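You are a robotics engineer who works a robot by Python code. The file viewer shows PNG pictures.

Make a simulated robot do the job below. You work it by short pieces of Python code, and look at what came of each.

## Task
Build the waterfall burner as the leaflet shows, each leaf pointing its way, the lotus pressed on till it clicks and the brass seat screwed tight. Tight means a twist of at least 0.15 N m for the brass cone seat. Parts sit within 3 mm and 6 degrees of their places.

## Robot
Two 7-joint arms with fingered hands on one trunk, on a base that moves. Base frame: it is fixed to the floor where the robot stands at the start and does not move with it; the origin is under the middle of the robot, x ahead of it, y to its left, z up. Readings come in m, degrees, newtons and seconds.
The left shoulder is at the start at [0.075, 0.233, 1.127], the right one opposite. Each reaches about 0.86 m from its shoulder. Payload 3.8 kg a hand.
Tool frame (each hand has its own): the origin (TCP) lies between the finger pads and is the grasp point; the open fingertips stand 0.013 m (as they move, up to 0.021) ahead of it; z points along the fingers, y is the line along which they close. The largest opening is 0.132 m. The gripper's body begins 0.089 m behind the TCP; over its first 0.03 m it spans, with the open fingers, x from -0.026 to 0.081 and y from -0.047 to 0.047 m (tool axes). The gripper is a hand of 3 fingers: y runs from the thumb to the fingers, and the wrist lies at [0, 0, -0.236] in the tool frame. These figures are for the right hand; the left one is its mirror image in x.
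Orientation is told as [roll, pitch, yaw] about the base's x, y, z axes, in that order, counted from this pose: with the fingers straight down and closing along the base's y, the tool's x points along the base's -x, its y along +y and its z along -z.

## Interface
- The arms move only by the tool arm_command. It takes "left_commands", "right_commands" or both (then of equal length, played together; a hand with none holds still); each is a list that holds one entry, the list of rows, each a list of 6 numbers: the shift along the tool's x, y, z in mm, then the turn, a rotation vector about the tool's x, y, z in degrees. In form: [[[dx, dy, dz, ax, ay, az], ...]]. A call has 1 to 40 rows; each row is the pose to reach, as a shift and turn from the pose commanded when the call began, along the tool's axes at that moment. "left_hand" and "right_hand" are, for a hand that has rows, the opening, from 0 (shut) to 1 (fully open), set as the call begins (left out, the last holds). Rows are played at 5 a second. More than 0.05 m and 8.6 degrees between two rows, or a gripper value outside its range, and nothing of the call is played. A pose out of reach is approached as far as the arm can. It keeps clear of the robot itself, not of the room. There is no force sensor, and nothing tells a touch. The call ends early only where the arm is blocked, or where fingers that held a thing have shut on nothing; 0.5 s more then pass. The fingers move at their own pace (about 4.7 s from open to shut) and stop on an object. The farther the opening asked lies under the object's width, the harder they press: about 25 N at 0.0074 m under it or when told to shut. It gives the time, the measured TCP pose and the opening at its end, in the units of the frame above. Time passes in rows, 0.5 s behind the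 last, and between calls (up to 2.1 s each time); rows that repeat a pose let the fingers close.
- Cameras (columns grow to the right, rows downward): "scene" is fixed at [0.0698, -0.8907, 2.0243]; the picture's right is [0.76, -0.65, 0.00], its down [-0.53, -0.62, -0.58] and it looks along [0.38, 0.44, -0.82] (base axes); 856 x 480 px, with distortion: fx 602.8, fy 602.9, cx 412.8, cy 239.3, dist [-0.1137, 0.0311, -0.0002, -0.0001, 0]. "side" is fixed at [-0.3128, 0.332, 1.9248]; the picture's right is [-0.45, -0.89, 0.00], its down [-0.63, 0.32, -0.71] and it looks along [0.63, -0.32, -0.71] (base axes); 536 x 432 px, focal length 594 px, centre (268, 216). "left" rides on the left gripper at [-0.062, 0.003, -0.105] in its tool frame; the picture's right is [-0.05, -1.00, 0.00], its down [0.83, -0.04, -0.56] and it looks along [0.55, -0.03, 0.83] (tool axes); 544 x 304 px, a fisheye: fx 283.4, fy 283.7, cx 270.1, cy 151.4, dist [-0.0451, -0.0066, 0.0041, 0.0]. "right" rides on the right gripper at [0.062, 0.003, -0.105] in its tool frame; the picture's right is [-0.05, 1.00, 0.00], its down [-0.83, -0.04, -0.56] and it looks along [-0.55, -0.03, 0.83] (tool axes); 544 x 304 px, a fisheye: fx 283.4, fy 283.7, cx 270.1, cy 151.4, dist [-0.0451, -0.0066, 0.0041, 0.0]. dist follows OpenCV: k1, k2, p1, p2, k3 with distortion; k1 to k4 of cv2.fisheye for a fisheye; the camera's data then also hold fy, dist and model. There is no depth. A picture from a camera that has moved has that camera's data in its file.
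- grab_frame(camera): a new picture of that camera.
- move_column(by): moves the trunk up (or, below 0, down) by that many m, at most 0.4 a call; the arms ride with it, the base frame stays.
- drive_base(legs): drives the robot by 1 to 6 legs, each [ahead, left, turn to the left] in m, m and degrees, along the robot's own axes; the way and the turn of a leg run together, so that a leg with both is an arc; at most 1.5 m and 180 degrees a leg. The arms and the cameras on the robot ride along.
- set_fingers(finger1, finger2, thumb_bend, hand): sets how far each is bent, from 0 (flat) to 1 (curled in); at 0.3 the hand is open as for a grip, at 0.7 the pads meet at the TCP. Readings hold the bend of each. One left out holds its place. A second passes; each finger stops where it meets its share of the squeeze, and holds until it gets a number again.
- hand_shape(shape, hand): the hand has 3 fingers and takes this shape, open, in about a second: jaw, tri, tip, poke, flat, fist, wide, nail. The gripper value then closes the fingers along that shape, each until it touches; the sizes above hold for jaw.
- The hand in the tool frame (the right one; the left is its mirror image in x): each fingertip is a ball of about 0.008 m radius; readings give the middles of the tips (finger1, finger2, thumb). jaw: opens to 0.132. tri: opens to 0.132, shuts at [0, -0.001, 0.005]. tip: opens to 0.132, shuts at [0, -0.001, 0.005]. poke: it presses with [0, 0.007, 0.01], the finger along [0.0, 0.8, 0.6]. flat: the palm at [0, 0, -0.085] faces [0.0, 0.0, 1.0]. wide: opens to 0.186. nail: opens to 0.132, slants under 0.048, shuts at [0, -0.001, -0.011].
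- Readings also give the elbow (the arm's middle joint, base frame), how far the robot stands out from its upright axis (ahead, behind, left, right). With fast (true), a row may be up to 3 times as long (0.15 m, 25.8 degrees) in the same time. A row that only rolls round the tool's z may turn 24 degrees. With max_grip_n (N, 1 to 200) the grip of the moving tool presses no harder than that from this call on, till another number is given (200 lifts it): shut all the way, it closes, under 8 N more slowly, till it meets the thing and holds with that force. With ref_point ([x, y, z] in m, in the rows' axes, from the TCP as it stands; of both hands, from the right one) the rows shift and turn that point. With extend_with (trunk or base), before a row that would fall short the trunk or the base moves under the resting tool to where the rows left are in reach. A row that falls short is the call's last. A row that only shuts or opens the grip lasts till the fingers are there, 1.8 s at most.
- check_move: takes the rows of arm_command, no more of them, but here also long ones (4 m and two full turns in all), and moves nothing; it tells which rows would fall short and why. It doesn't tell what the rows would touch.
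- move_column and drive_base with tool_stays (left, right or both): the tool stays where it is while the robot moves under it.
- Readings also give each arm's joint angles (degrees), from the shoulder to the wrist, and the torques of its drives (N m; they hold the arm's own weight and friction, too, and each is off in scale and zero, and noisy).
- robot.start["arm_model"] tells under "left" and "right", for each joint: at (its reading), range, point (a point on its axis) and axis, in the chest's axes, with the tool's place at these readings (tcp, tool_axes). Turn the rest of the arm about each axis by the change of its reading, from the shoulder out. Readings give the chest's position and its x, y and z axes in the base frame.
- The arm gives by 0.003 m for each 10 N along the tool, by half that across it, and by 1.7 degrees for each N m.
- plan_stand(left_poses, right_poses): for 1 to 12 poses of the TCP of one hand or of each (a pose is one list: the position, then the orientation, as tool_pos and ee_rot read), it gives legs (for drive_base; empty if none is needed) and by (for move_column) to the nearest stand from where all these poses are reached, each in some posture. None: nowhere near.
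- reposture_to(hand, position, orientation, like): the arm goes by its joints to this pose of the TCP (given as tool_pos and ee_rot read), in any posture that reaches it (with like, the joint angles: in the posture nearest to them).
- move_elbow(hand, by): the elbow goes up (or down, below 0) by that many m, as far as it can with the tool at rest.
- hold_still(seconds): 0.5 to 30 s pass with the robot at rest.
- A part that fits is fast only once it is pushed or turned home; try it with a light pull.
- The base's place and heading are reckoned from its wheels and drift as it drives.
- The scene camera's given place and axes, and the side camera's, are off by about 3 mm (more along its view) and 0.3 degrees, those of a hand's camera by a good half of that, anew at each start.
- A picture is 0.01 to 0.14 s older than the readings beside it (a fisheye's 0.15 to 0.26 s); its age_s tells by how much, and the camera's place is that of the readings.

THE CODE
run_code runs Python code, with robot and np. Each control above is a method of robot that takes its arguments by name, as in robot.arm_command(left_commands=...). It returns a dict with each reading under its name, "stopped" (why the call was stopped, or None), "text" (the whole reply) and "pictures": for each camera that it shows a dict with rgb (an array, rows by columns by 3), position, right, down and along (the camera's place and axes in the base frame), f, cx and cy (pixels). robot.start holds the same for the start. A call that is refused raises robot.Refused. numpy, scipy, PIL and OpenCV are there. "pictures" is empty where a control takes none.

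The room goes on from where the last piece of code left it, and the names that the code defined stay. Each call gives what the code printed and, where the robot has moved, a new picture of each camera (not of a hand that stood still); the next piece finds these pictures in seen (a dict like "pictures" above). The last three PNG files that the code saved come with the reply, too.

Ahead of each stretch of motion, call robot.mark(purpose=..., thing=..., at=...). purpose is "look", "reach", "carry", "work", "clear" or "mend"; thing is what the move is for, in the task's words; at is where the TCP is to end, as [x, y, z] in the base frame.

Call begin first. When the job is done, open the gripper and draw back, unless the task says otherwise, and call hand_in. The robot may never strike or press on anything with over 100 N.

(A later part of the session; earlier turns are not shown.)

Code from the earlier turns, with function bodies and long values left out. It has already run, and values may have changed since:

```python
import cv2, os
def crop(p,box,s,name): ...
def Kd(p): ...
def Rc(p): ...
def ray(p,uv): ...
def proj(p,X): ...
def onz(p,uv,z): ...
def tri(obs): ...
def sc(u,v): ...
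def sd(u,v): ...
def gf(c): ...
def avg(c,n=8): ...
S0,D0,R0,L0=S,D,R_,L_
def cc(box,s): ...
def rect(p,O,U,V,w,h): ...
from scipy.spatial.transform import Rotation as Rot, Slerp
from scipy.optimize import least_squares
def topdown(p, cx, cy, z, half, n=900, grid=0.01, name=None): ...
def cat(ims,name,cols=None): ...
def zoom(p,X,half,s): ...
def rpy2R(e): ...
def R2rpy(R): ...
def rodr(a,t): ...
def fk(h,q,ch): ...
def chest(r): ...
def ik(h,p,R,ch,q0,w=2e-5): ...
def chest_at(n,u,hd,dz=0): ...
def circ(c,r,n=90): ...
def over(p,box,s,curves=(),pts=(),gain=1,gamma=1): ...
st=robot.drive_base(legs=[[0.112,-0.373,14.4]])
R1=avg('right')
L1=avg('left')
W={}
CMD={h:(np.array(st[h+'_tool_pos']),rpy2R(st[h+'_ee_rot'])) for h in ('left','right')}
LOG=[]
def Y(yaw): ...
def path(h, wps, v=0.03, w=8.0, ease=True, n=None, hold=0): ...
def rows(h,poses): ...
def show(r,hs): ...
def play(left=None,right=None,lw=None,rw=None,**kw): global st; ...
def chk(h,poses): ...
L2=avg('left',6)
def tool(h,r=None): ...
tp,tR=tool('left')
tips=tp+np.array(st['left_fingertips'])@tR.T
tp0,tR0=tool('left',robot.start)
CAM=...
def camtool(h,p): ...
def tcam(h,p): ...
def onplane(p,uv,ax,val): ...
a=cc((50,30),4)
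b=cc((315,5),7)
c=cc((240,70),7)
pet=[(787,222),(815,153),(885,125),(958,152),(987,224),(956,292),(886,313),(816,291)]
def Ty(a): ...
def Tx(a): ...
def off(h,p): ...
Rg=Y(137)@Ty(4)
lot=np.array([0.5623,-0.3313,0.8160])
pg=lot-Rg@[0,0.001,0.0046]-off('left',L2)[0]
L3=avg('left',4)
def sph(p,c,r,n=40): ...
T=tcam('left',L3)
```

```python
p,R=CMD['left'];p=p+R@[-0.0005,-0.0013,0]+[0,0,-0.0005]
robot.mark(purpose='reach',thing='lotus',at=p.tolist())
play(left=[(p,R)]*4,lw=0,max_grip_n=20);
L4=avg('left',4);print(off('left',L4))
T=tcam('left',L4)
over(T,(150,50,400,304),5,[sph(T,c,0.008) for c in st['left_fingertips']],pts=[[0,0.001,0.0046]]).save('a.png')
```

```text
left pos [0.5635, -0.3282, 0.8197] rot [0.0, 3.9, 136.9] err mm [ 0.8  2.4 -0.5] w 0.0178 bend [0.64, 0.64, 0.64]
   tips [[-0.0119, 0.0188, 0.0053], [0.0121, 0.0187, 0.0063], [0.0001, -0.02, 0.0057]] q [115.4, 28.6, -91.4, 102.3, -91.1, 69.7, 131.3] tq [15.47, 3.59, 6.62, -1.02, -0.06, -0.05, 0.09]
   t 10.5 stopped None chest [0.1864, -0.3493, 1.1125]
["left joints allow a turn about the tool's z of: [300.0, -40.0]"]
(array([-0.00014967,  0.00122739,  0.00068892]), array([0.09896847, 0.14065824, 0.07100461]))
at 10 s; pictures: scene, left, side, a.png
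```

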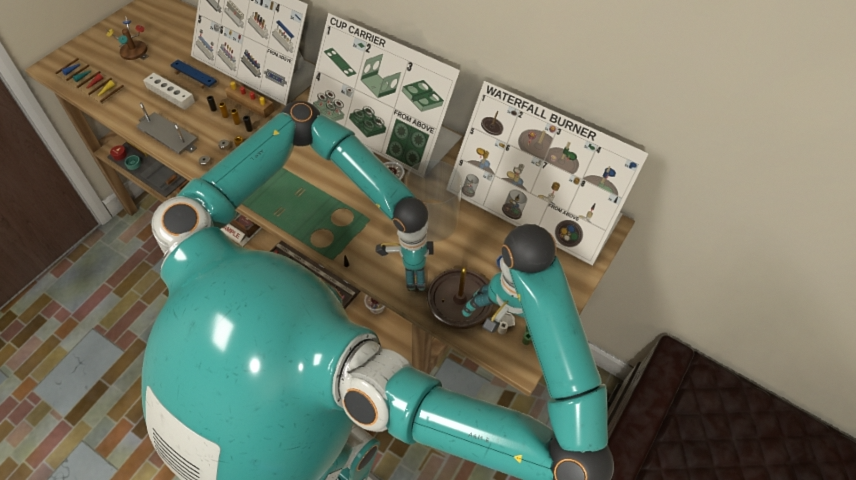

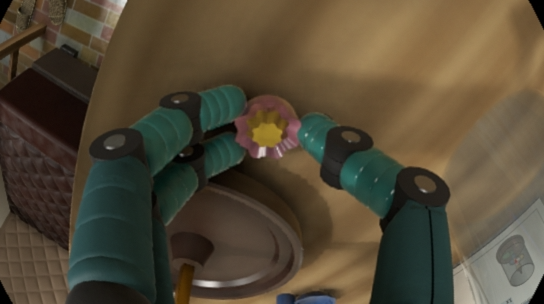

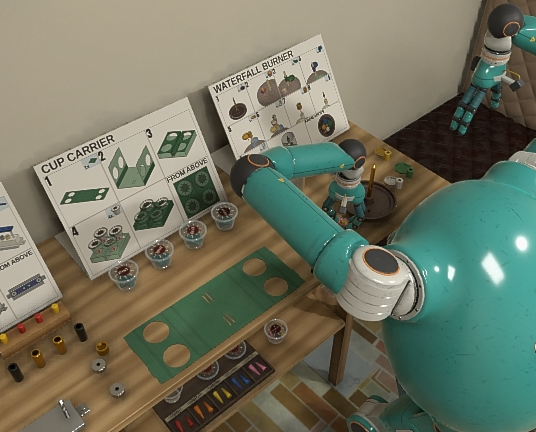

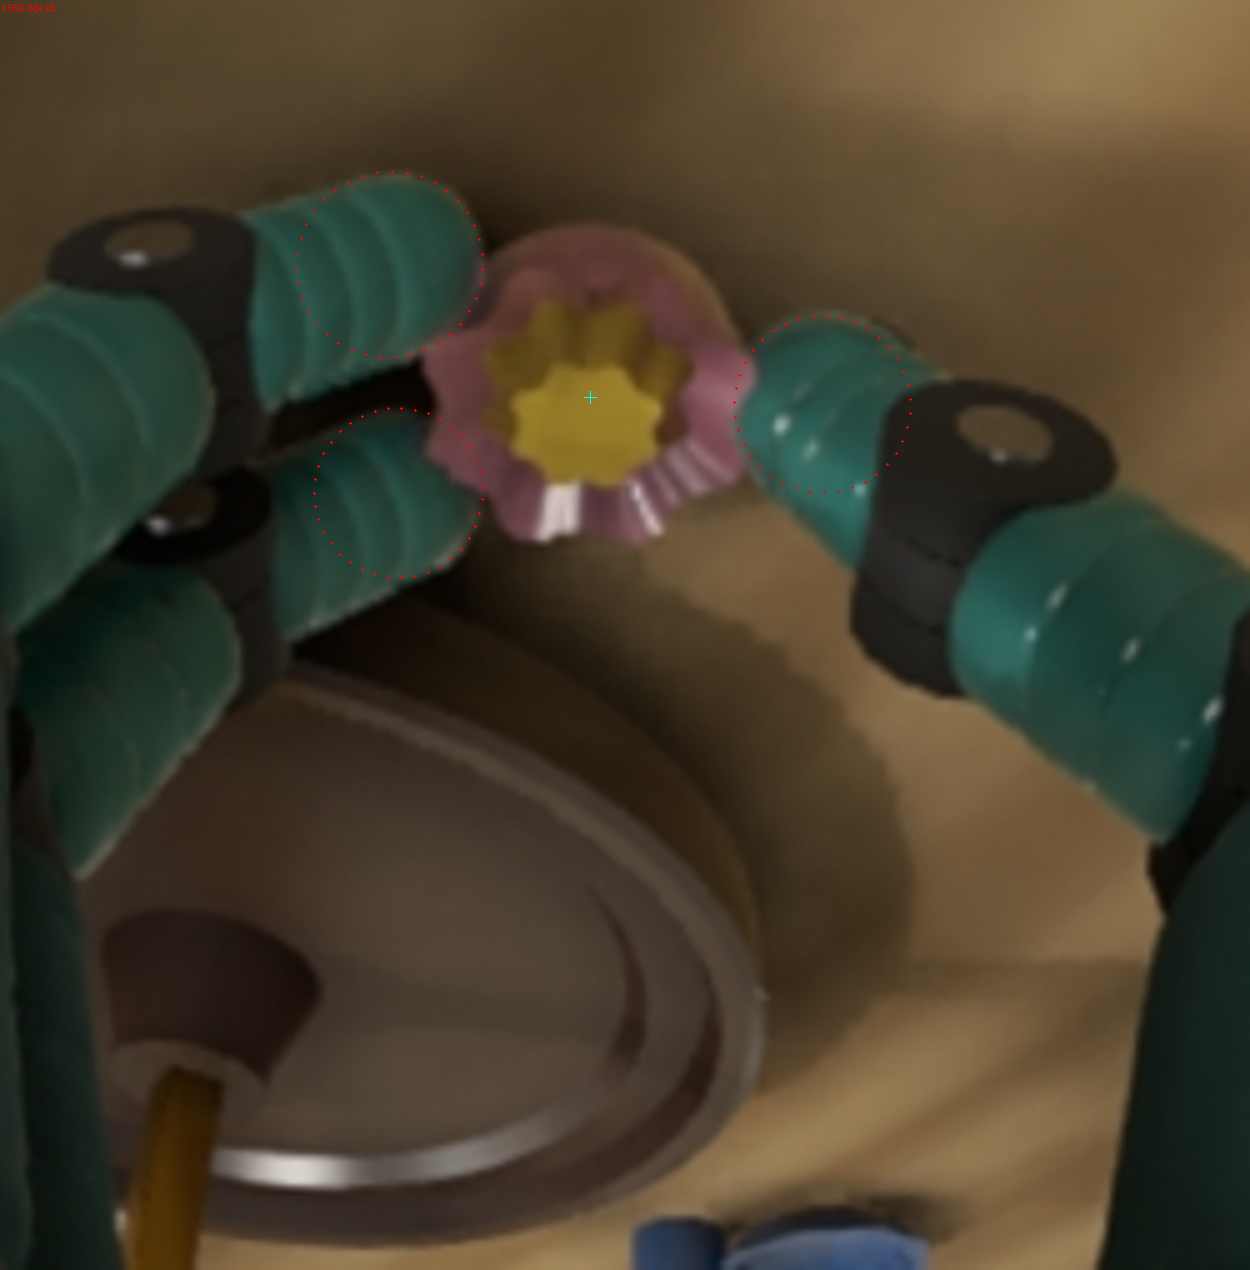

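```python
VIEW={'L1':(L1,'left',(np.array([0.5799,-0.2347,1.0609]),rpy2R([-0.1,0,14.0]))),'L2':(L2,'left',LOG[0][0]['left']),'L3':(L3,'left',LOG[1][0]['left']),'L4':(L4,'left',LOG[2][0]['left']),'R1':(R1,'right',CMD['right'])}
def snap(name,h,n=4):
    p=avg(h,n);VIEW[name]=(p,h,CMD[h]);globals()[name]=p;o=off(h,p);print(name,'off',(o[0]*1000).round(1),o[1].round(2));return p
p,R=CMD['left'];Rp=Y(127)@Ty(4)
ph=np.array([0.5684,-0.4160,0.8665])-Rp@[0,0.0012,0.0058]-[0,0.001,0]
robot.mark(purpose='carry',thing='lotus',at=ph.tolist())
play(left=path('left',[(p+[0,0,0.025],R),([0.564,-0.355,0.872],Y(133)@Ty(4)),(ph,Rp)],v=0.017));
snap('L5','left')
T=tcam('left',L5)
over(L5,(130,0,430,304),5,pts=[[0.5684,-0.416,0.8215],[0.6025,-0.4355,0.832]],gamma=0.75).save('a.png')
```

```text
left pos [0.5691, -0.4132, 0.8724] rot [-0.1, 3.8, 127.2] err mm [-0.   2.8  0.1] w 0.0192 bend [0.65, 0.65, 0.64]
   tips [[-0.0125, 0.0164, 0.0044], [0.0119, 0.0168, 0.005], [0.0, -0.0171, 0.0027]] q [121.4, 16.6, -85.4, 89.6, -84.2, 75.4, 121.1] tq [14.59, 3.93, 6.49, -1.89, -0.13, -0.23, 0.04]
   t 12.9 stopped None chest [0.1865, -0.3494, 1.1124]
["left joints allow a turn about the tool's z of: [290.0, -50.0]"]
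L5 off [-1.2  1.7 -0.8] [ 0.29 -0.02  0.22]
at 13 s; pictures: scene, left, side, a.png
```

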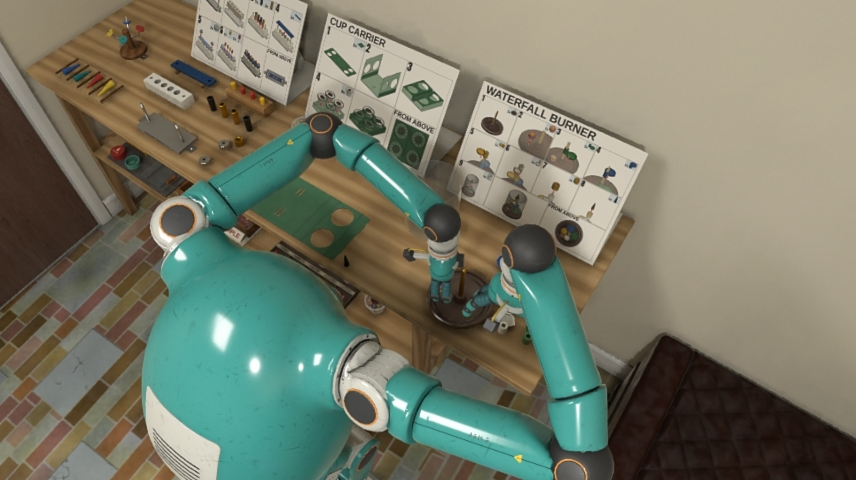

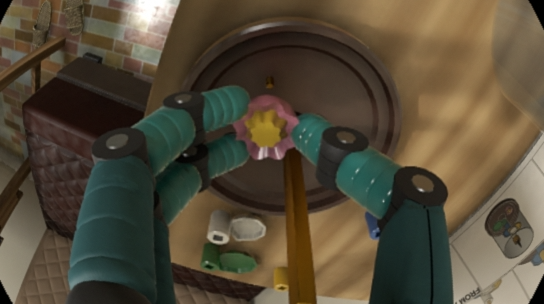

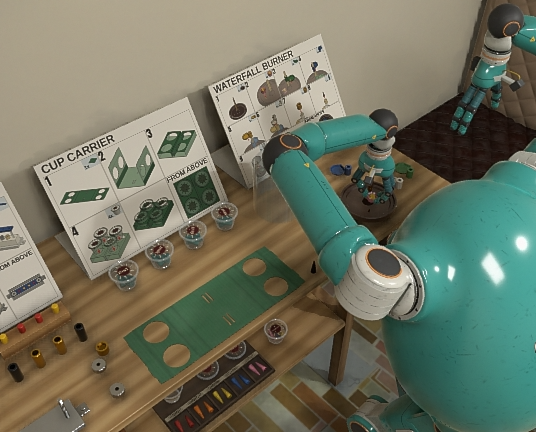

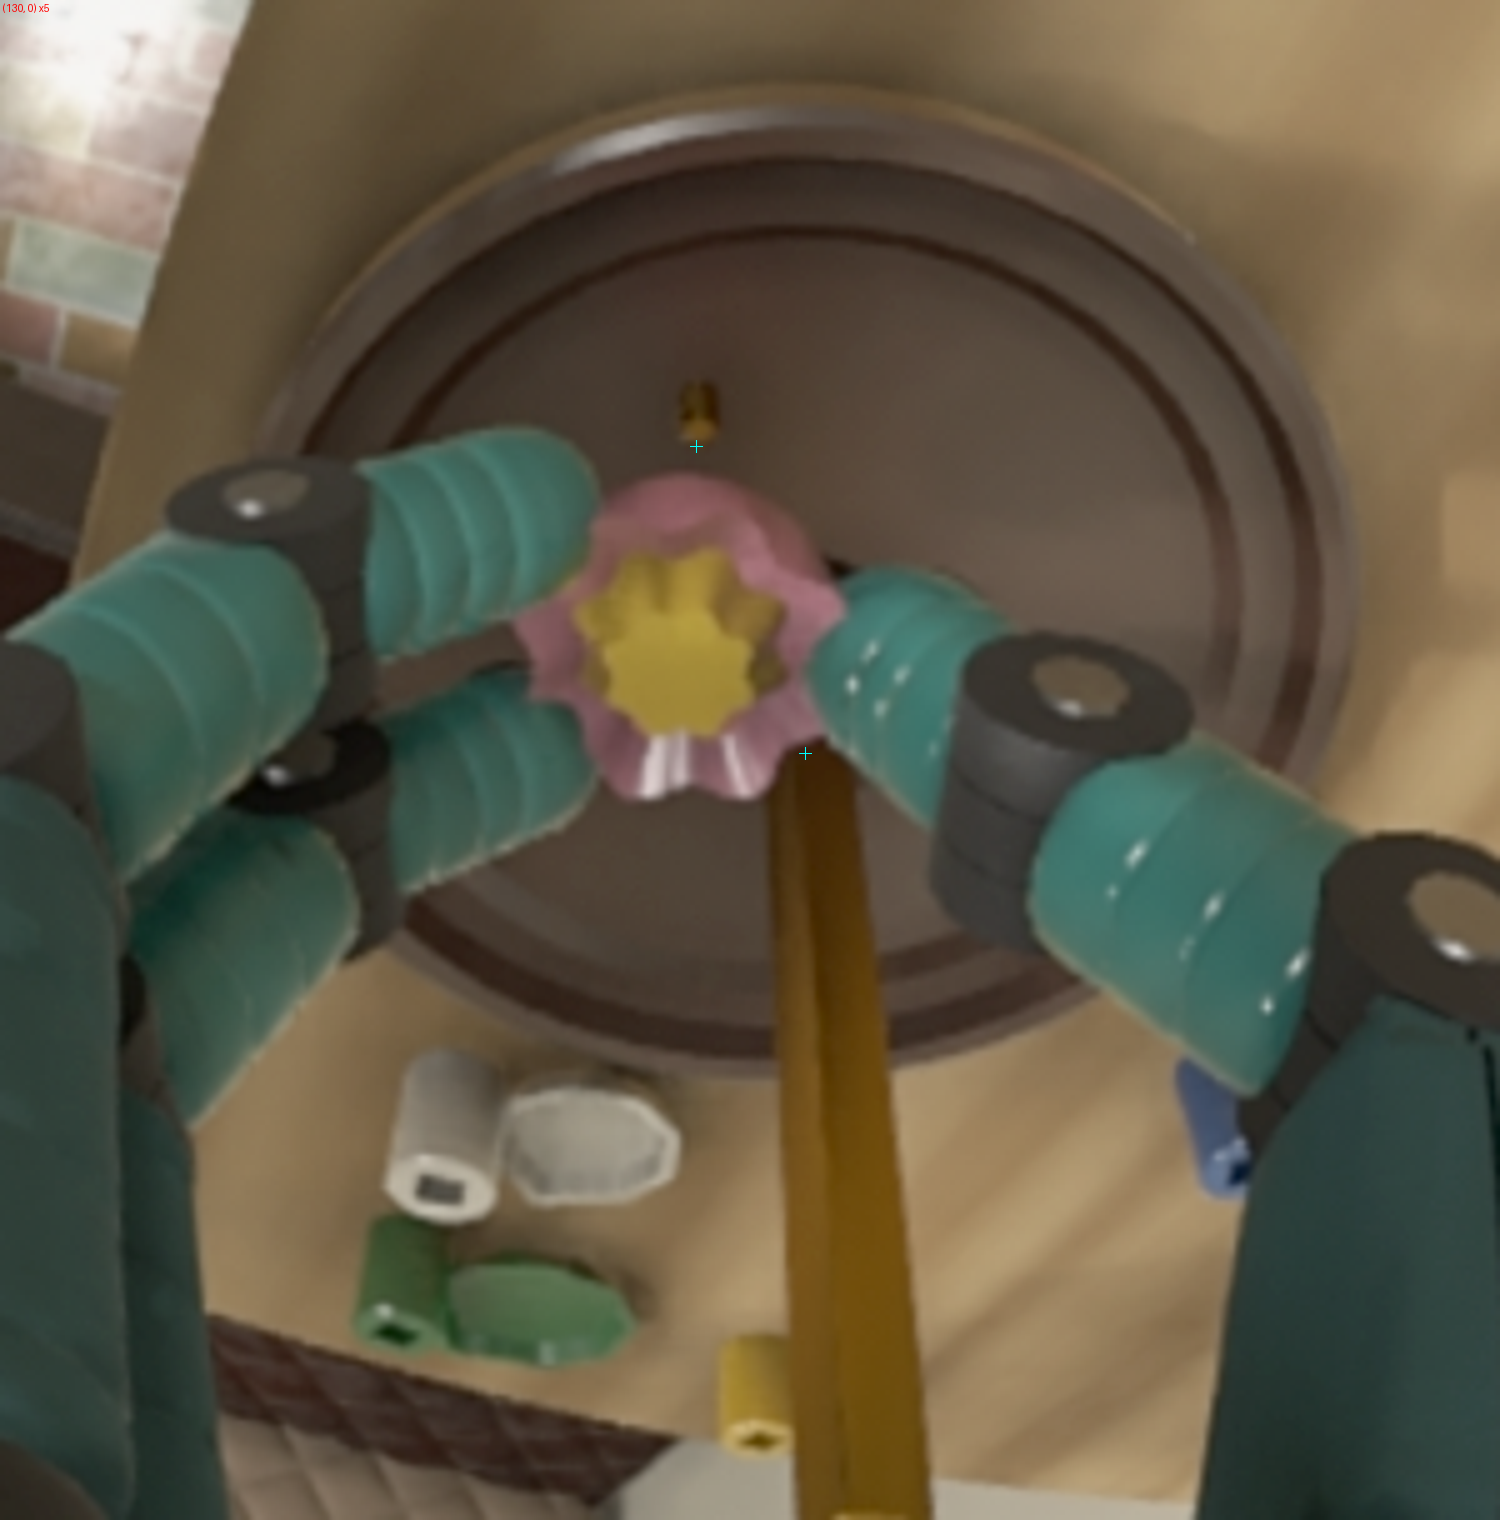

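```python
def zz(p,c,half,s,gamma=0.7,curves=(),pts=()):
    c=proj(p,c) if len(c)==3 else c
    x,y=int(round(c[0]-half)),int(round(c[1]-half)); return over(p,(x,y,x+2*half,y+2*half),s,curves,pts,gamma=gamma)
cat([zz(L2,(271,85),40,8),zz(L3,(270,126),40,8),zz(L4,(270,126),40,8),zz(L5,(270,126),40,8)],'a.png',2)
cat([zz(p,[0.5684,-0.416,0.818],16,12) for p in (L1,L2,L3,L4,L5,R1)],'b.png',3)
cat([zz(p,[0.6025,-0.4355,0.823],32,7,0.55) for p in (L1,L2,L3,L4,R1)],'c.png',3)
```

```text
at 13 s; pictures: a.png, b.png, c.png
```

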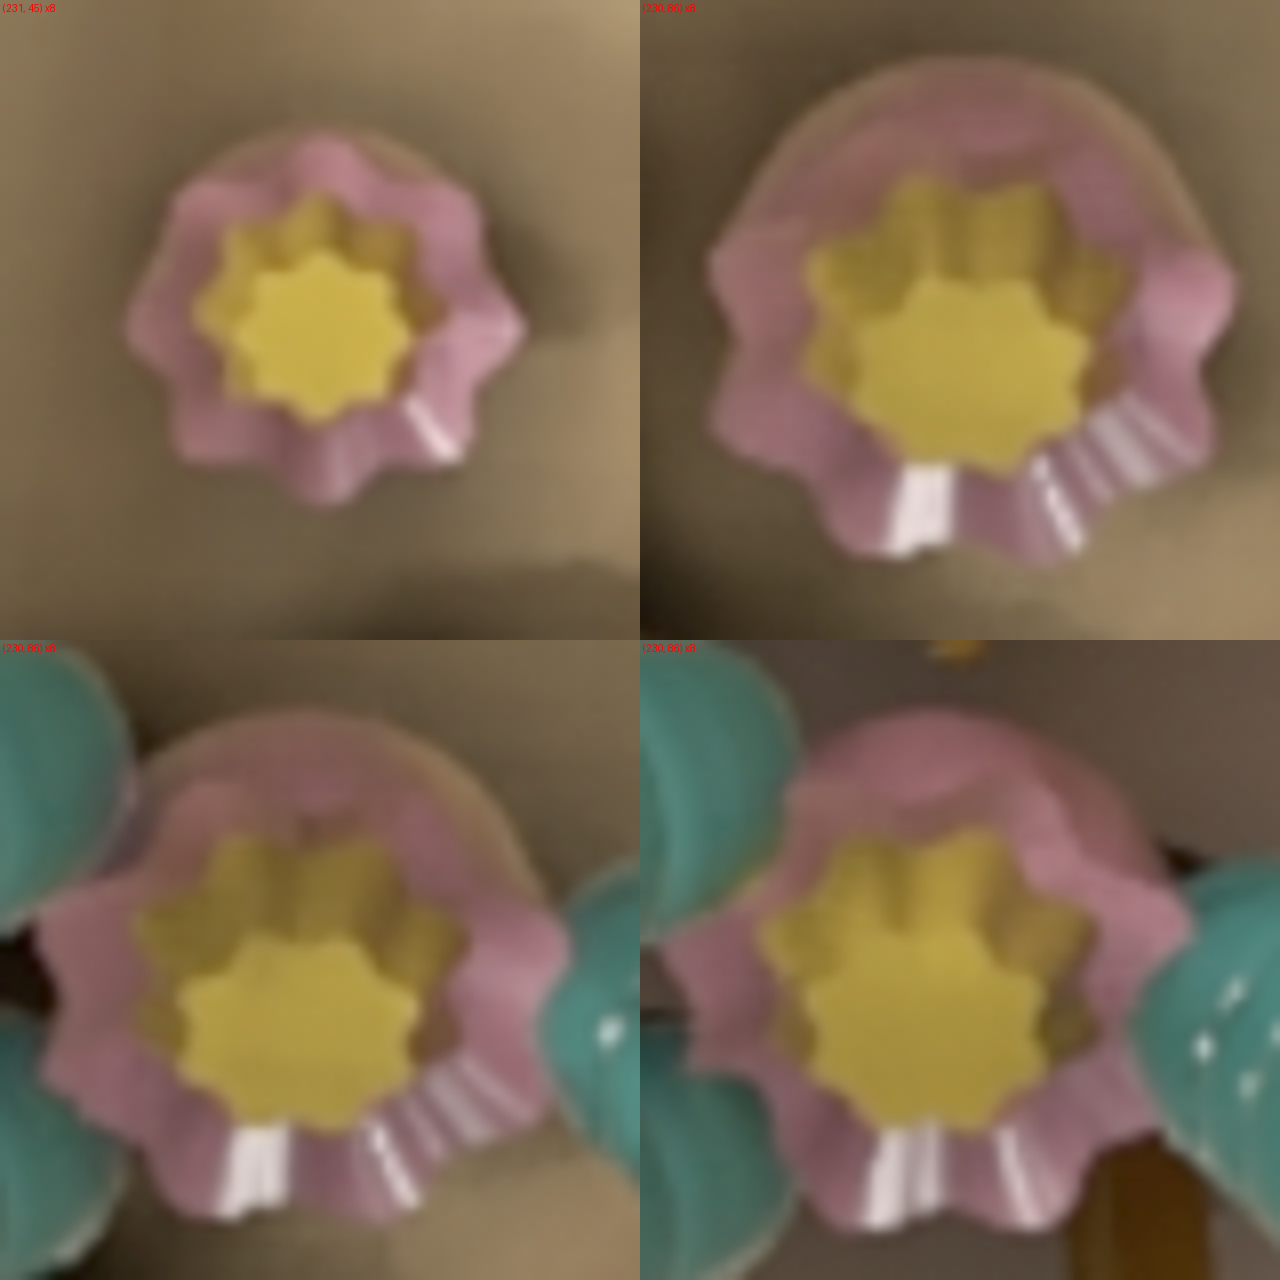

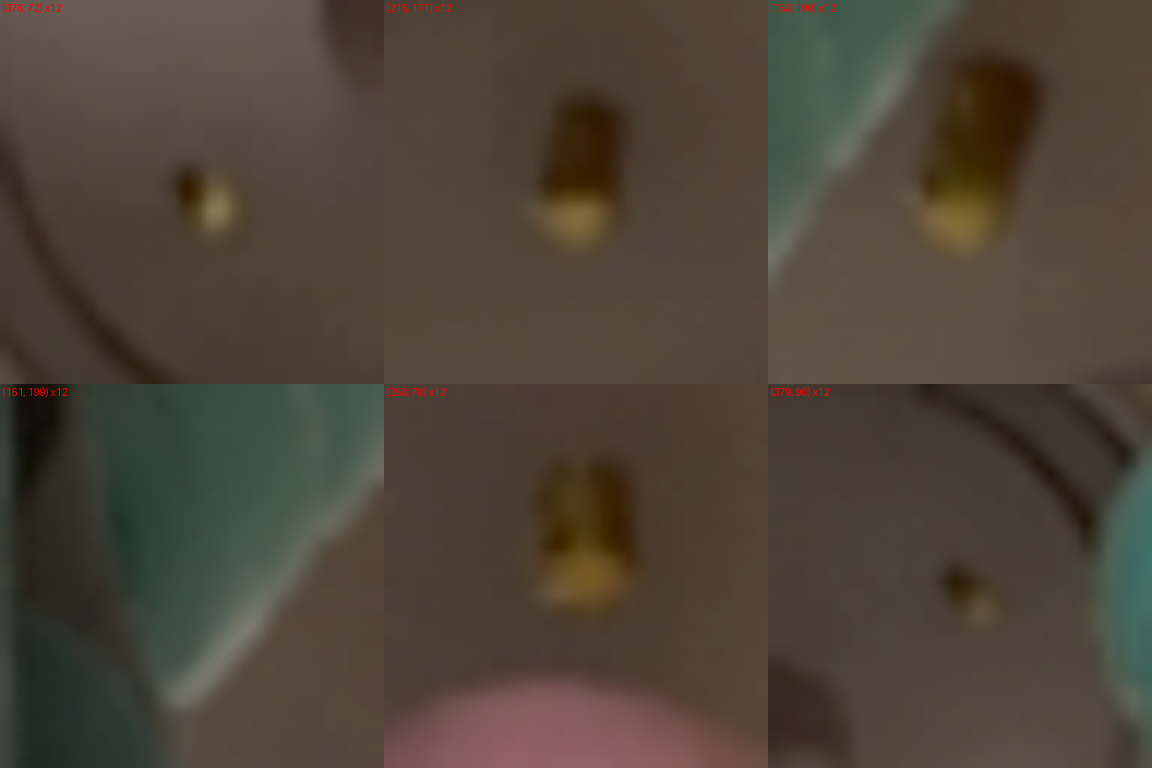

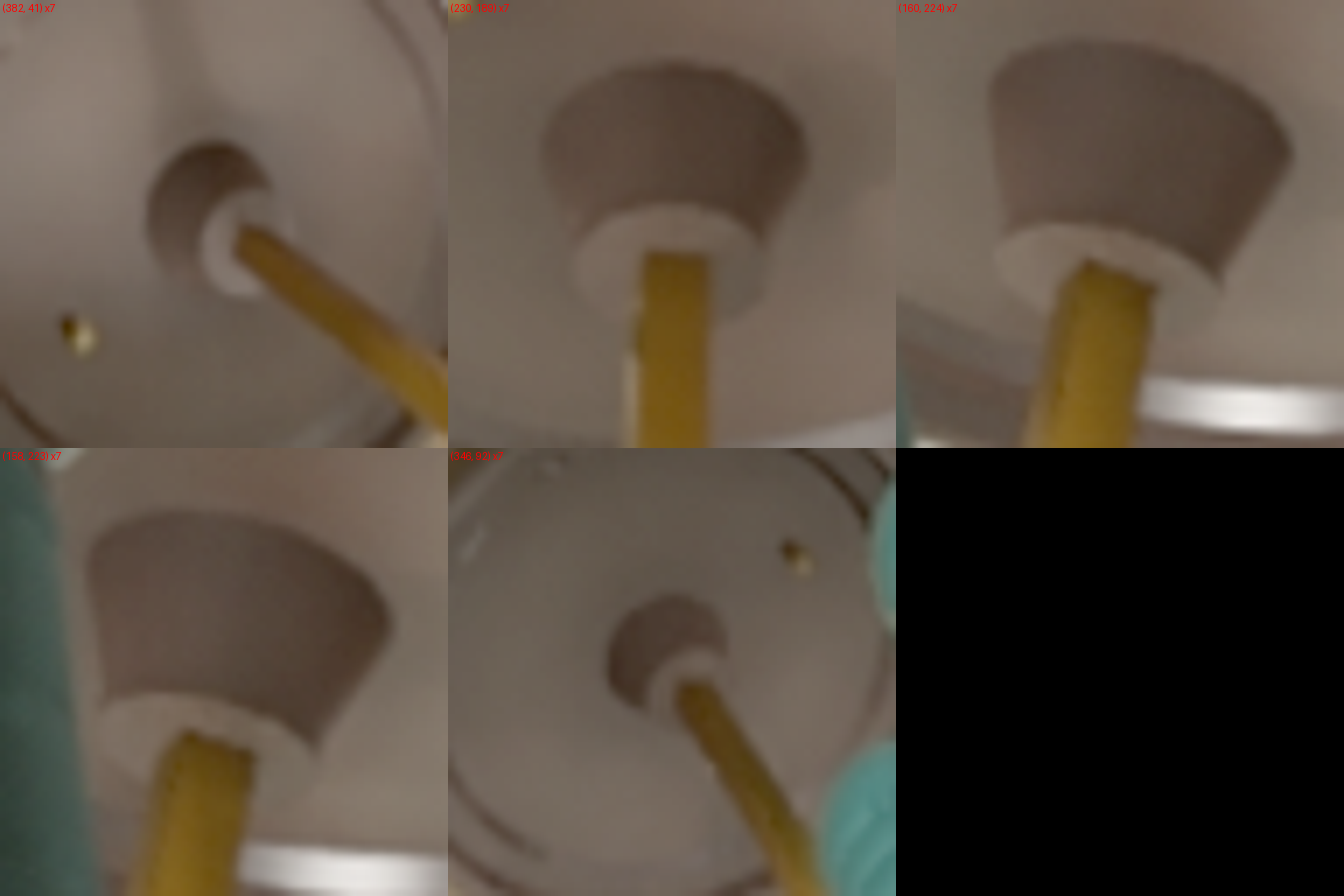

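```python
def T_(o,s,ox=0,oy=0): return lambda u,v:np.array([o[0]+(u-ox+.5)/s-.5,o[1]+(v-oy+.5)/s-.5])
OBS=[]  # (view, name, uv, weight)
def add(v,f,d,w=1):
    for k,uv in d.items(): OBS.append((v,k,f(*uv),w))
def star(tag,ring,l): return {(tag,ring,i):uv for i,uv in enumerate(l) if uv}
f=T_((231,45),8)
add('L2',f,star('lot0',0,[(321,249),(385,272),(413,337),(385,400),(320,425),(254,400),(229,335),(257,272)]))
add('L2',f,star('lot0',1,[(320,193),(410,227),(447,313),0,0,(230,398),(192,311),(231,228)]))
add('L2',f,star('lot0',2,[(323,133),(466,188),(528,328),(465,460),(325,510),(183,459),(123,326),(182,188)]))
f=T_((230,86),8,640)
add('L3',f,star('lot0',0,[(1022,279),(1090,345),(1080,425),(1005,478),(912,468),(850,407),(857,327),(928,272)]))
add('L3',f,star('lot0',1,[(1043,183),(1133,272),(1118,385),0,0,(805,372),(805,263),(907,173)]))
add('L3',f,star('lot0',2,[0,(1240,287),(1210,458),(1060,565),(855,555),(708,432),(706,262),0]))
f=T_((230,86),8,640,640)
add('L5',f,star('lot1',0,[(970,935),(1042,990),(1047,1070),(985,1130),(880,1127),(808,1070),(803,990),(872,930)]))
add('L5',f,star('lot1',1,[(1000,832),(1097,920),(1100,1040),0,0,(775,1040),(755,930),(855,835)]))
add('L5',f,star('lot1',2,[(1040,785),(1195,920),0,(1050,1230),(838,1228),0,0,(797,795)]))
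for v,o,ox,oy,top,base in [('L1',(376,72),0,0,(215,208),(190,187)),('L2',(215,171),384,0,(578,218),(588,118)),('L3',(153,199),768,0,(962,222),(998,82)),('L5',(253,70),384,384,(587,580),(587,492)),('R1',(379,90),768,384,(978,605),(957,580))]:
    add(v,T_(o,12,ox,oy),dict(pintop=top,pinbase=base))
for v,o,ox,oy,top in [('L1',(382,41),0,0,(249,242)),('L2',(230,189),448,0,(671,266)),('L3',(160,224),896,0,(1108,278)),('R1',(346,92),448,448,(690,690))]:
    add(v,T_(o,7,ox,oy),dict(basetop=top))
add('L1',cc((315,5),7),dict(white=(1109,608),green=(1267,614),yellow=(1378,271)))
add('L1',cc((315,5),7),{('lot0',0,-1):(175,472)})
add('R1',cc((240,70),7),dict(white=(471,372),green=(207,419),yellow=(186,750),blue=(716,818)))
add('L2',cc((50,30),4),dict(white=(750,1044),blue=(1293,949)))
add('L5',cc((130,0),5),dict(white=(440,1190),green=(393,1331),yellow=(758,1440)))
def cam_from(v,mount,dv):
    p,h,(tp,tR)=VIEW[v];q=dict(p)
    R=Rot.from_rotvec(np.radians(dv[3:6])).as_matrix()@tR
    q['position']=tp+dv[:3]*1e-3+R@(CAM[h]['t']+mount[:3]*1e-3)
    q['right'],q['down'],q['along']=CAM[h]['R']@Rot.from_rotvec(np.radians(mount[3:])).as_matrix().T@R.T
    return q
class Par:
    def __init__(s): s.ix={};s.x=[]
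    def add(s,k,v): v=list(np.atleast_1d(v));s.ix[k]=slice(len(s.x),len(s.x)+len(v));s.x+=v
    def get(s,x): return {k:x[i] for k,i in s.ix.items()}
pr=Par();vs=sorted({o[0] for o in OBS})
for v in vs: pr.add(v,np.zeros(6))
for h in CAM: pr.add('m'+h,np.zeros(6))
pr.add('oright',np.zeros(6));pr.add('oleft',np.zeros(6))
for k in ('pintop','pinbase','basetop','white','green','yellow'): pr.add(k,W[k][0]*1000)
pr.add('blue',[734,-455,829]);pr.add('lot0',[562,-332,816,115]);pr.add('lot1',[568,-416,869,0,0,105]);pr.add('shape',[7,10,15.5,3,-3])
def lotpose(g,tag):
    x=g[tag]; return x[:3]*1e-3,(Rot.from_euler('z',x[3],degrees=True) if len(x)==4 else Rot.from_rotvec([x[3],x[4],0],degrees=True)*Rot.from_euler('z',x[5],degrees=True)).as_matrix()
def pt(g,k):
    if isinstance(k,str): return g[k]*1e-3
    c,R=lotpose(g,k[0]);r=g['shape'][k[1]]*(k[2]>=0);z=[g['shape'][3],g['shape'][4],0][k[1]];a=-np.pi/4*k[2]
    return c+R@np.array([r*np.cos(a),r*np.sin(a),z])*1e-3
def cams(g): return {v:cam_from(v,g['m'+VIEW[v][1]],g[v]+g['o'+VIEW[v][1]]) for v in vs}
def res(x):
    g=pr.get(x);cs=cams(g);r=[(proj(cs[v],pt(g,k))-uv)*w/0.5 for v,k,uv,w in OBS]
    for v in vs: r.append(g[v]/[.5,.5,.5,.15,.15,.15])
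    for h in CAM: r.append(g['m'+h]/[1,1,1,.2,.2,.2])
    r.append(g['oright']/[2,2,2,.2,.2,.2]);r.append(g['oleft']/[.01,.01,.01,.2,.2,.2])
    return np.concatenate(r)
sol=least_squares(res,np.array(pr.x,float),loss='soft_l1');g=pr.get(sol.x);cov=np.linalg.inv(sol.jac.T@sol.jac);sg=pr.get(np.sqrt(np.diag(cov)))
for k in g: print(k,g[k].round(2),sg[k].round(2))
print(np.sqrt(np.mean(sol.fun[:2*len(OBS)]**2))*.5)
cs=cams(g)
for v,k,uv,w in OBS:
    if isinstance(k,str): print(v,k,(proj(cs[v],pt(g,k))-uv).round(1),end='; ')
ims=[]
for v,tag in (('L2','lot0'),('L3','lot0'),('L5','lot1')):
    c,R=lotpose(g,tag);ims.append(zz(cs[v],c,42,7,curves=[c+circ([0,0,-0.013],0.0105,40)@R.T],pts=[pt(g,(tag,j,i)) for j in range(3) for i in range(8)]))
cat(ims,'a.png')
```

```text
L1 [-0.09  0.17  0.04 -0.01 -0.   -0.15] [0.5  0.53 0.49 0.14 0.14 0.19]
L2 [ 0.78 -0.08 -0.24  0.08  0.01 -0.13] [0.51 0.41 0.5  0.16 0.15 0.16]
L3 [-0.05 -0.51  0.57 -0.05 -0.02  0.11] [0.43 0.53 0.68 0.16 0.15 0.17]
L5 [-0.24  0.38 -0.3   0.04  0.05  0.28] [0.47 0.59 0.56 0.15 0.15 0.22]
R1 [-0.07 -0.03  0.06  0.   -0.02  0.02] [0.5  0.5  0.5  0.14 0.15 0.15]
mleft [ 0.56  0.43  0.19 -0.01 -0.14 -0.01] [0.86 0.81 1.   0.14 0.18 0.18]
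mright [ 0.31 -0.04 -0.24  0.01 -0.02 -0.04] [1.03 0.97 1.01 0.18 0.18 0.19]
oright [-1.34 -0.45  1.05  0.   -0.03  0.04] [1.92 1.8  2.01 0.19 0.19 0.19]
oleft [ 0.    0.   -0.    0.1   0.07  0.03] [0.01 0.01 0.01 0.2  0.19 0.18]
pintop [ 567.77 -415.94  822.07] [0.92 1.   1.76]
pinbase [ 567.15 -415.36  813.4 ] [0.93 1.01 1.82]
basetop [ 601.49 -435.86  830.86] [1.04 1.12 1.74]
white [ 622.87 -552.86  828.4 ] [1.36 1.52 1.92]
green [ 644.68 -606.58  828.36] [1.64 1.77 2.13]
yellow [ 736.59 -593.98  828.55] [2.06 1.85 2.29]
blue [ 735.68 -455.23  828.33] [1.95 1.38 2.11]
lot0 [ 561.52 -332.27  819.22  114.67] [0.87 0.79 1.94 0.38]
lot1 [ 566.29 -416.11  872.74    1.22   -2.29  110.09] [1.   1.1  1.89 1.   1.14 0.53]
shape [ 6.81  9.76 15.19  1.46 -3.73] [0.1  0.14 0.2  0.22 0.23]
0.37119966445587194
L1 pintop [ 0.3 -0. ]; L1 pinbase [-0.4 -0.3]; L2 pintop [0.1 0. ]; L2 pinbase [0.  0.1]; L3 pintop [-0.   0.1]; L3 pinbase [0.1 0.1]; L5 pintop [-0.1 -0.3]; L5 pinbase [-0.1  0. ]; R1 pintop [-0.1 -0. ]; R1 pinbase [ 0.1 -0.5]; L1 basetop [-0.1 -0. ]; L2 basetop [-0.1  0.1]; L3 basetop [ 0.1 -0. ]; R1 basetop [-0. -0.]; L1 white [0.3 0.1]; L1 green [0.1 0.2]; L1 yellow [0.  0.3]; R1 white [0.  0.2]; R1 green [ 0.  -0.3]; R1 yellow [-0.1  0.1]; R1 blue [0.  0.9]; L2 white [-0.1 -0.2]; L2 blue [-0.3 -0.2]; L5 white [ 0. -0.]; L5 green [0.3 0. ]; L5 yellow [ 0.2 -0.1];
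at 13 s; pictures: a.png
```

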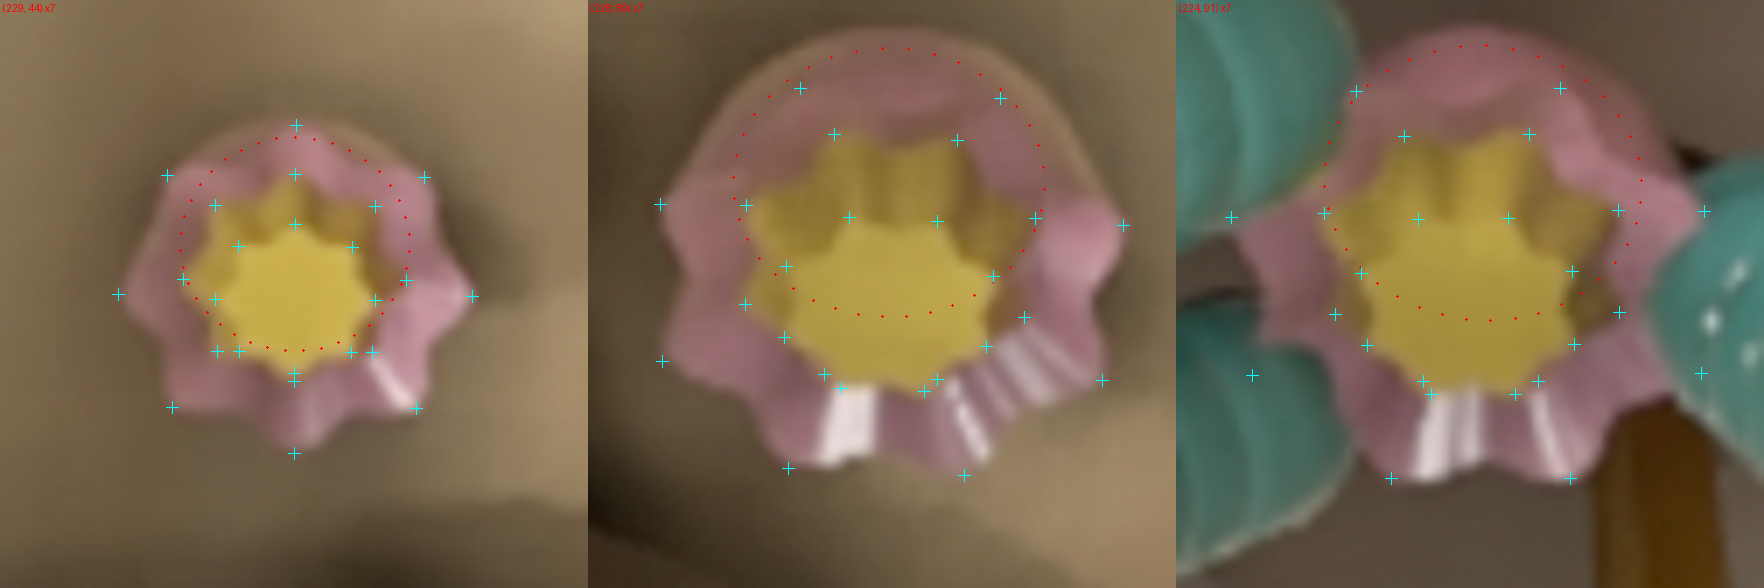

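```python
dc=g['basetop'][:2]*1e-3
def prof(p,angs,z,r0=0.045,r1=0.085,n=161):
    rr=np.linspace(r0,r1,n);o=[]
    for a in np.radians(angs):
        X=np.c_[dc[0]+rr*np.cos(a),dc[1]+rr*np.sin(a),z+0*rr];uv=proj(p,X).astype(np.float32)
        o.append(cv2.remap(p['rgb'],uv[None,:,0],uv[None,:,1],cv2.INTER_CUBIC)[0])
    return np.array(o)
cv=[circ([*dc,0.814],0.058,120),circ([*dc,0.817],0.060,120),circ([*dc,0.817],0.069,120),circ([*dc,0.823],0.070,120),circ([*dc,0.823],0.075,120),circ([*dc,0.814],0.0155,30),circ([*dc,0.831],0.0105,30)]
over(cs['L5'],(170,10,410,220),6,cv,gamma=0.6).save('a.png')
over(cs['L2'],(160,120,370,280),7,cv,gamma=0.6).save('b.png')
over(cs['L3'],(140,150,320,304),7,cv,gamma=0.6).save('c.png')
```

```text
at 13 s; pictures: a.png, b.png, c.png
```

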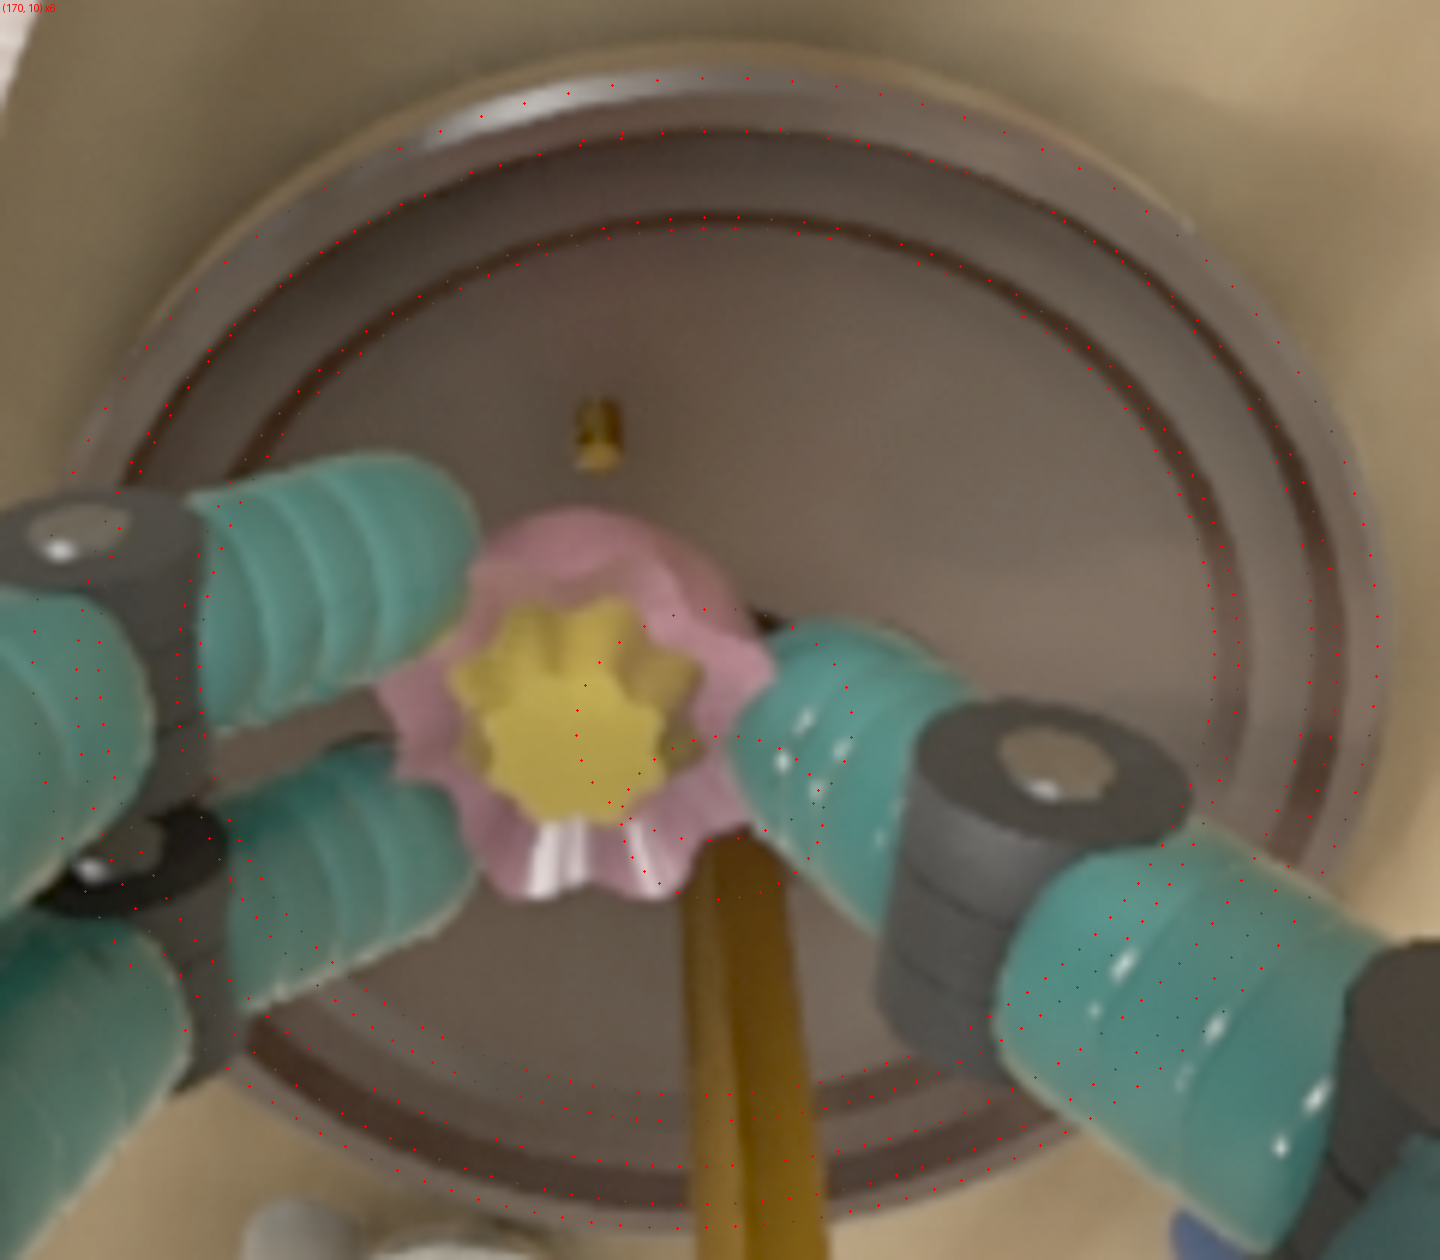

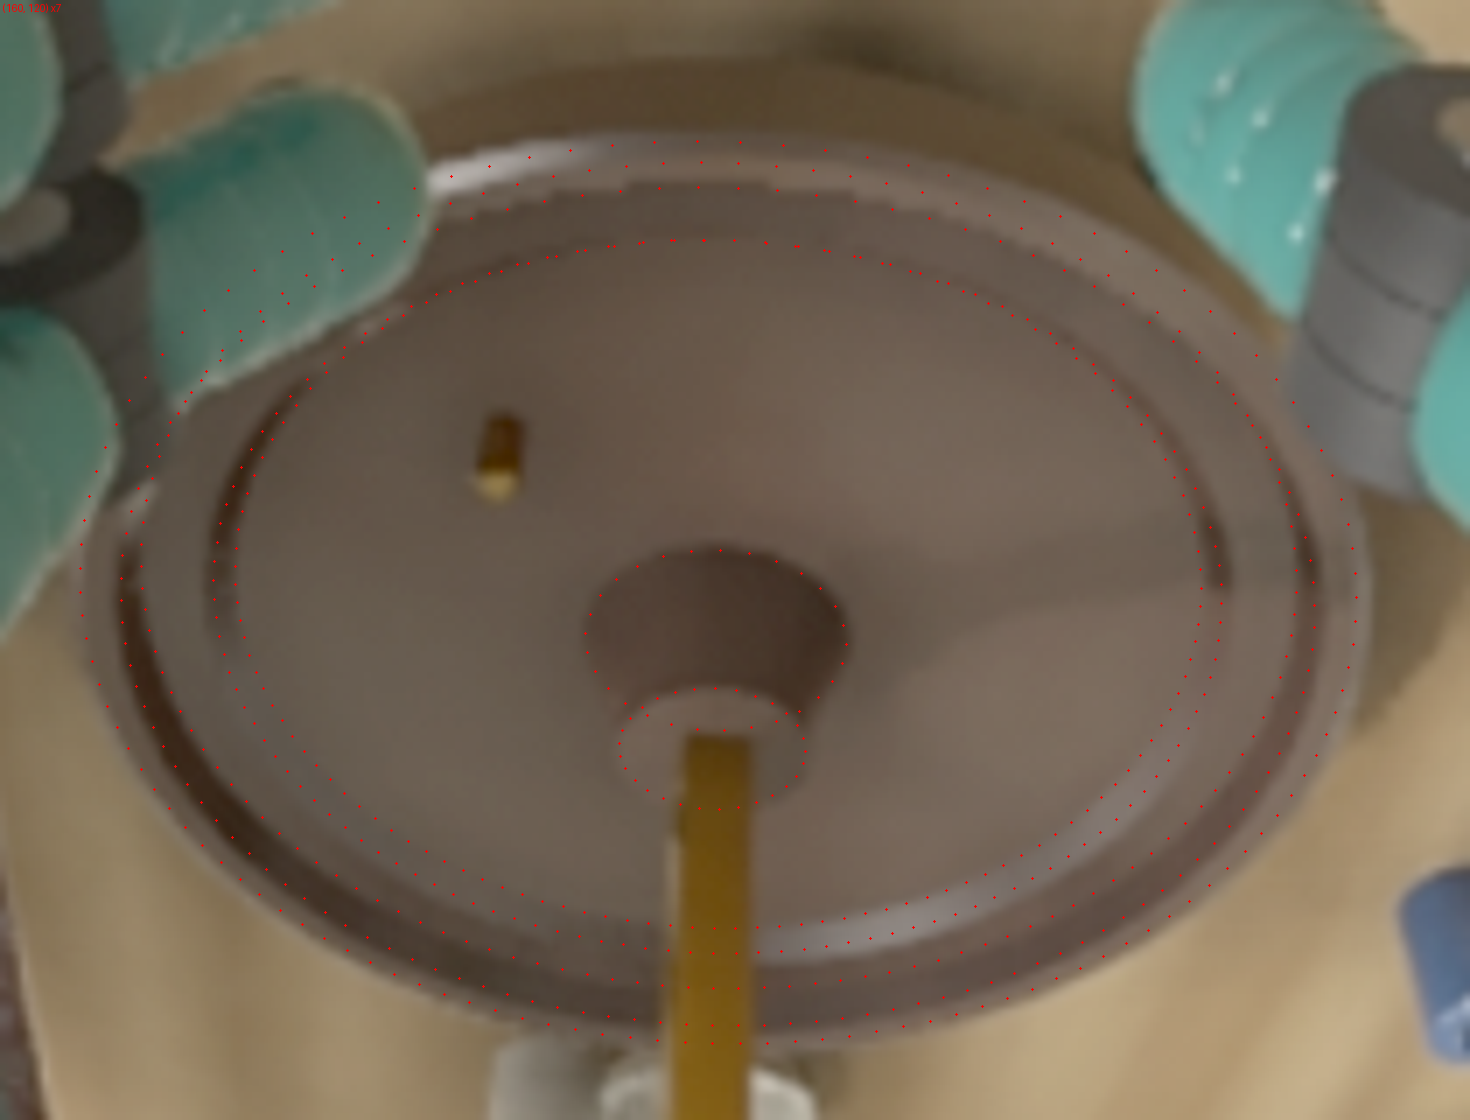

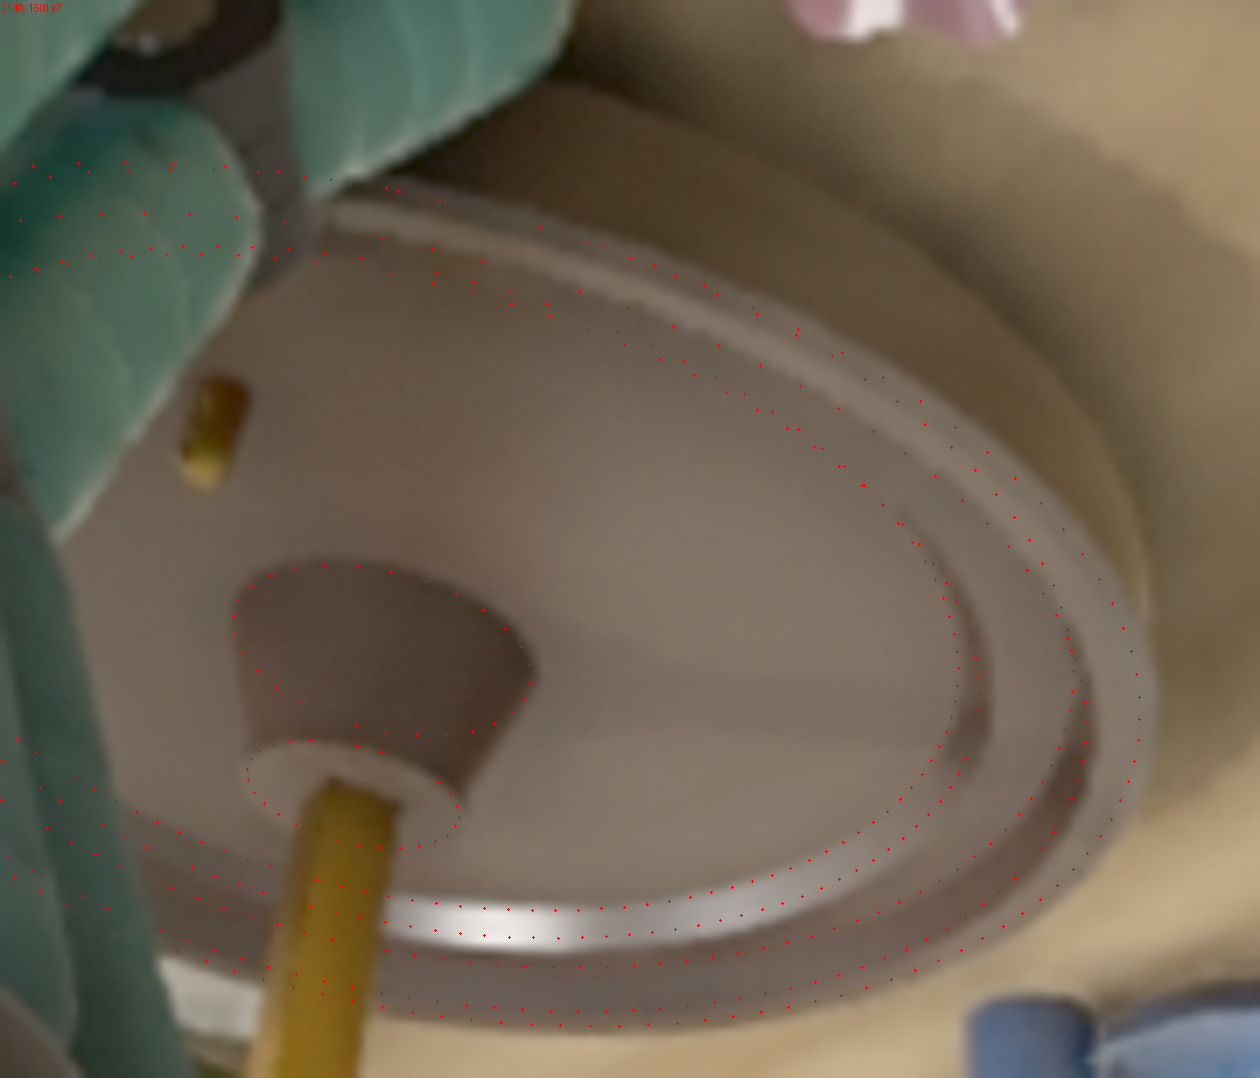

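```python
def Rz(a): return Rot.from_euler('z',a,degrees=True).as_matrix()
def moved(h,c0,c1,dR):
    p,R=CMD[h]; return np.array(c1)+dR@(p-np.array(c0)),dR@R
c,R=lotpose(g,'lot1');base=c-0.016*R[:,2]
pin=np.array([0.56755,-0.4157,0.8218])
dR=Rz(39.5)@Rot.from_rotvec([-1.1,2.1,0],degrees=True).as_matrix()
tg=moved('left',base,[pin[0],pin[1],0.852],dR);print(tg[0],R2rpy(tg[1]))
chk('left',[tg,(tg[0]-[0,0,0.045],tg[1])])
robot.mark(purpose='carry',thing='lotus',at=tg[0].tolist())
play(left=path('left',[tg],w=8.2));
snap('L6','left')
c6=cam_from('L6',g['mleft'],g['oleft']+g['L5'])
cat([zz(c6,(270,126),40,8,pts=[np.array([pin[0],pin[1],0.852])+dR@(pt(g,('lot1',j,i))-base) for j in range(3) for i in range(8)]),zz(c6,pin,20,16,pts=[pin,pin-[0,0,0.008]])],'a.png')
cv=[circ([*dc,0.8135],0.058,120),circ([*dc,0.8175],0.061,120),circ([*dc,0.8235],0.0705,120),circ([*dc,0.8135],0.0155,30),circ([*dc,0.831],0.0105,30)]
over(c6,(130,0,430,304),5,cv,pts=[g[k]*1e-3 for k in ('blue','white','green','yellow')],gamma=0.7).save('b.png')
```

```text
[ 0.56959871 -0.41386     0.86744311] [  2.34377042   3.6114576  166.65558713]
every row is in reach
left fingertips at the last pose, as now bent (base frame): [[0.554, -0.426, 0.816], [0.578, -0.431, 0.818], [0.574, -0.395, 0.818]]
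left pos [0.5693, -0.411, 0.8673] rot [2.3, 3.6, 166.8] err mm [-0.3  2.9 -0.1] w 0.0192 bend [0.65, 0.65, 0.64]
   tips [[-0.0125, 0.0164, 0.0044], [0.0119, 0.0168, 0.005], [0.0, -0.0171, 0.0027]] q [121.9, 16.8, -86.9, 90.1, -84.4, 73.9, 161.0] tq [15.39, 3.88, 6.67, -1.51, -0.09, -0.09, 0.09]
   t 14.6 stopped None chest [0.1865, -0.3492, 1.1124]
["left joints allow a turn about the tool's z of: [330.0, -10.0]"]
L6 off [-1.4  1.1  0.2] [ 0.32 -0.03  0.09]
at 15 s; pictures: scene, left, side, a.png, b.png
```

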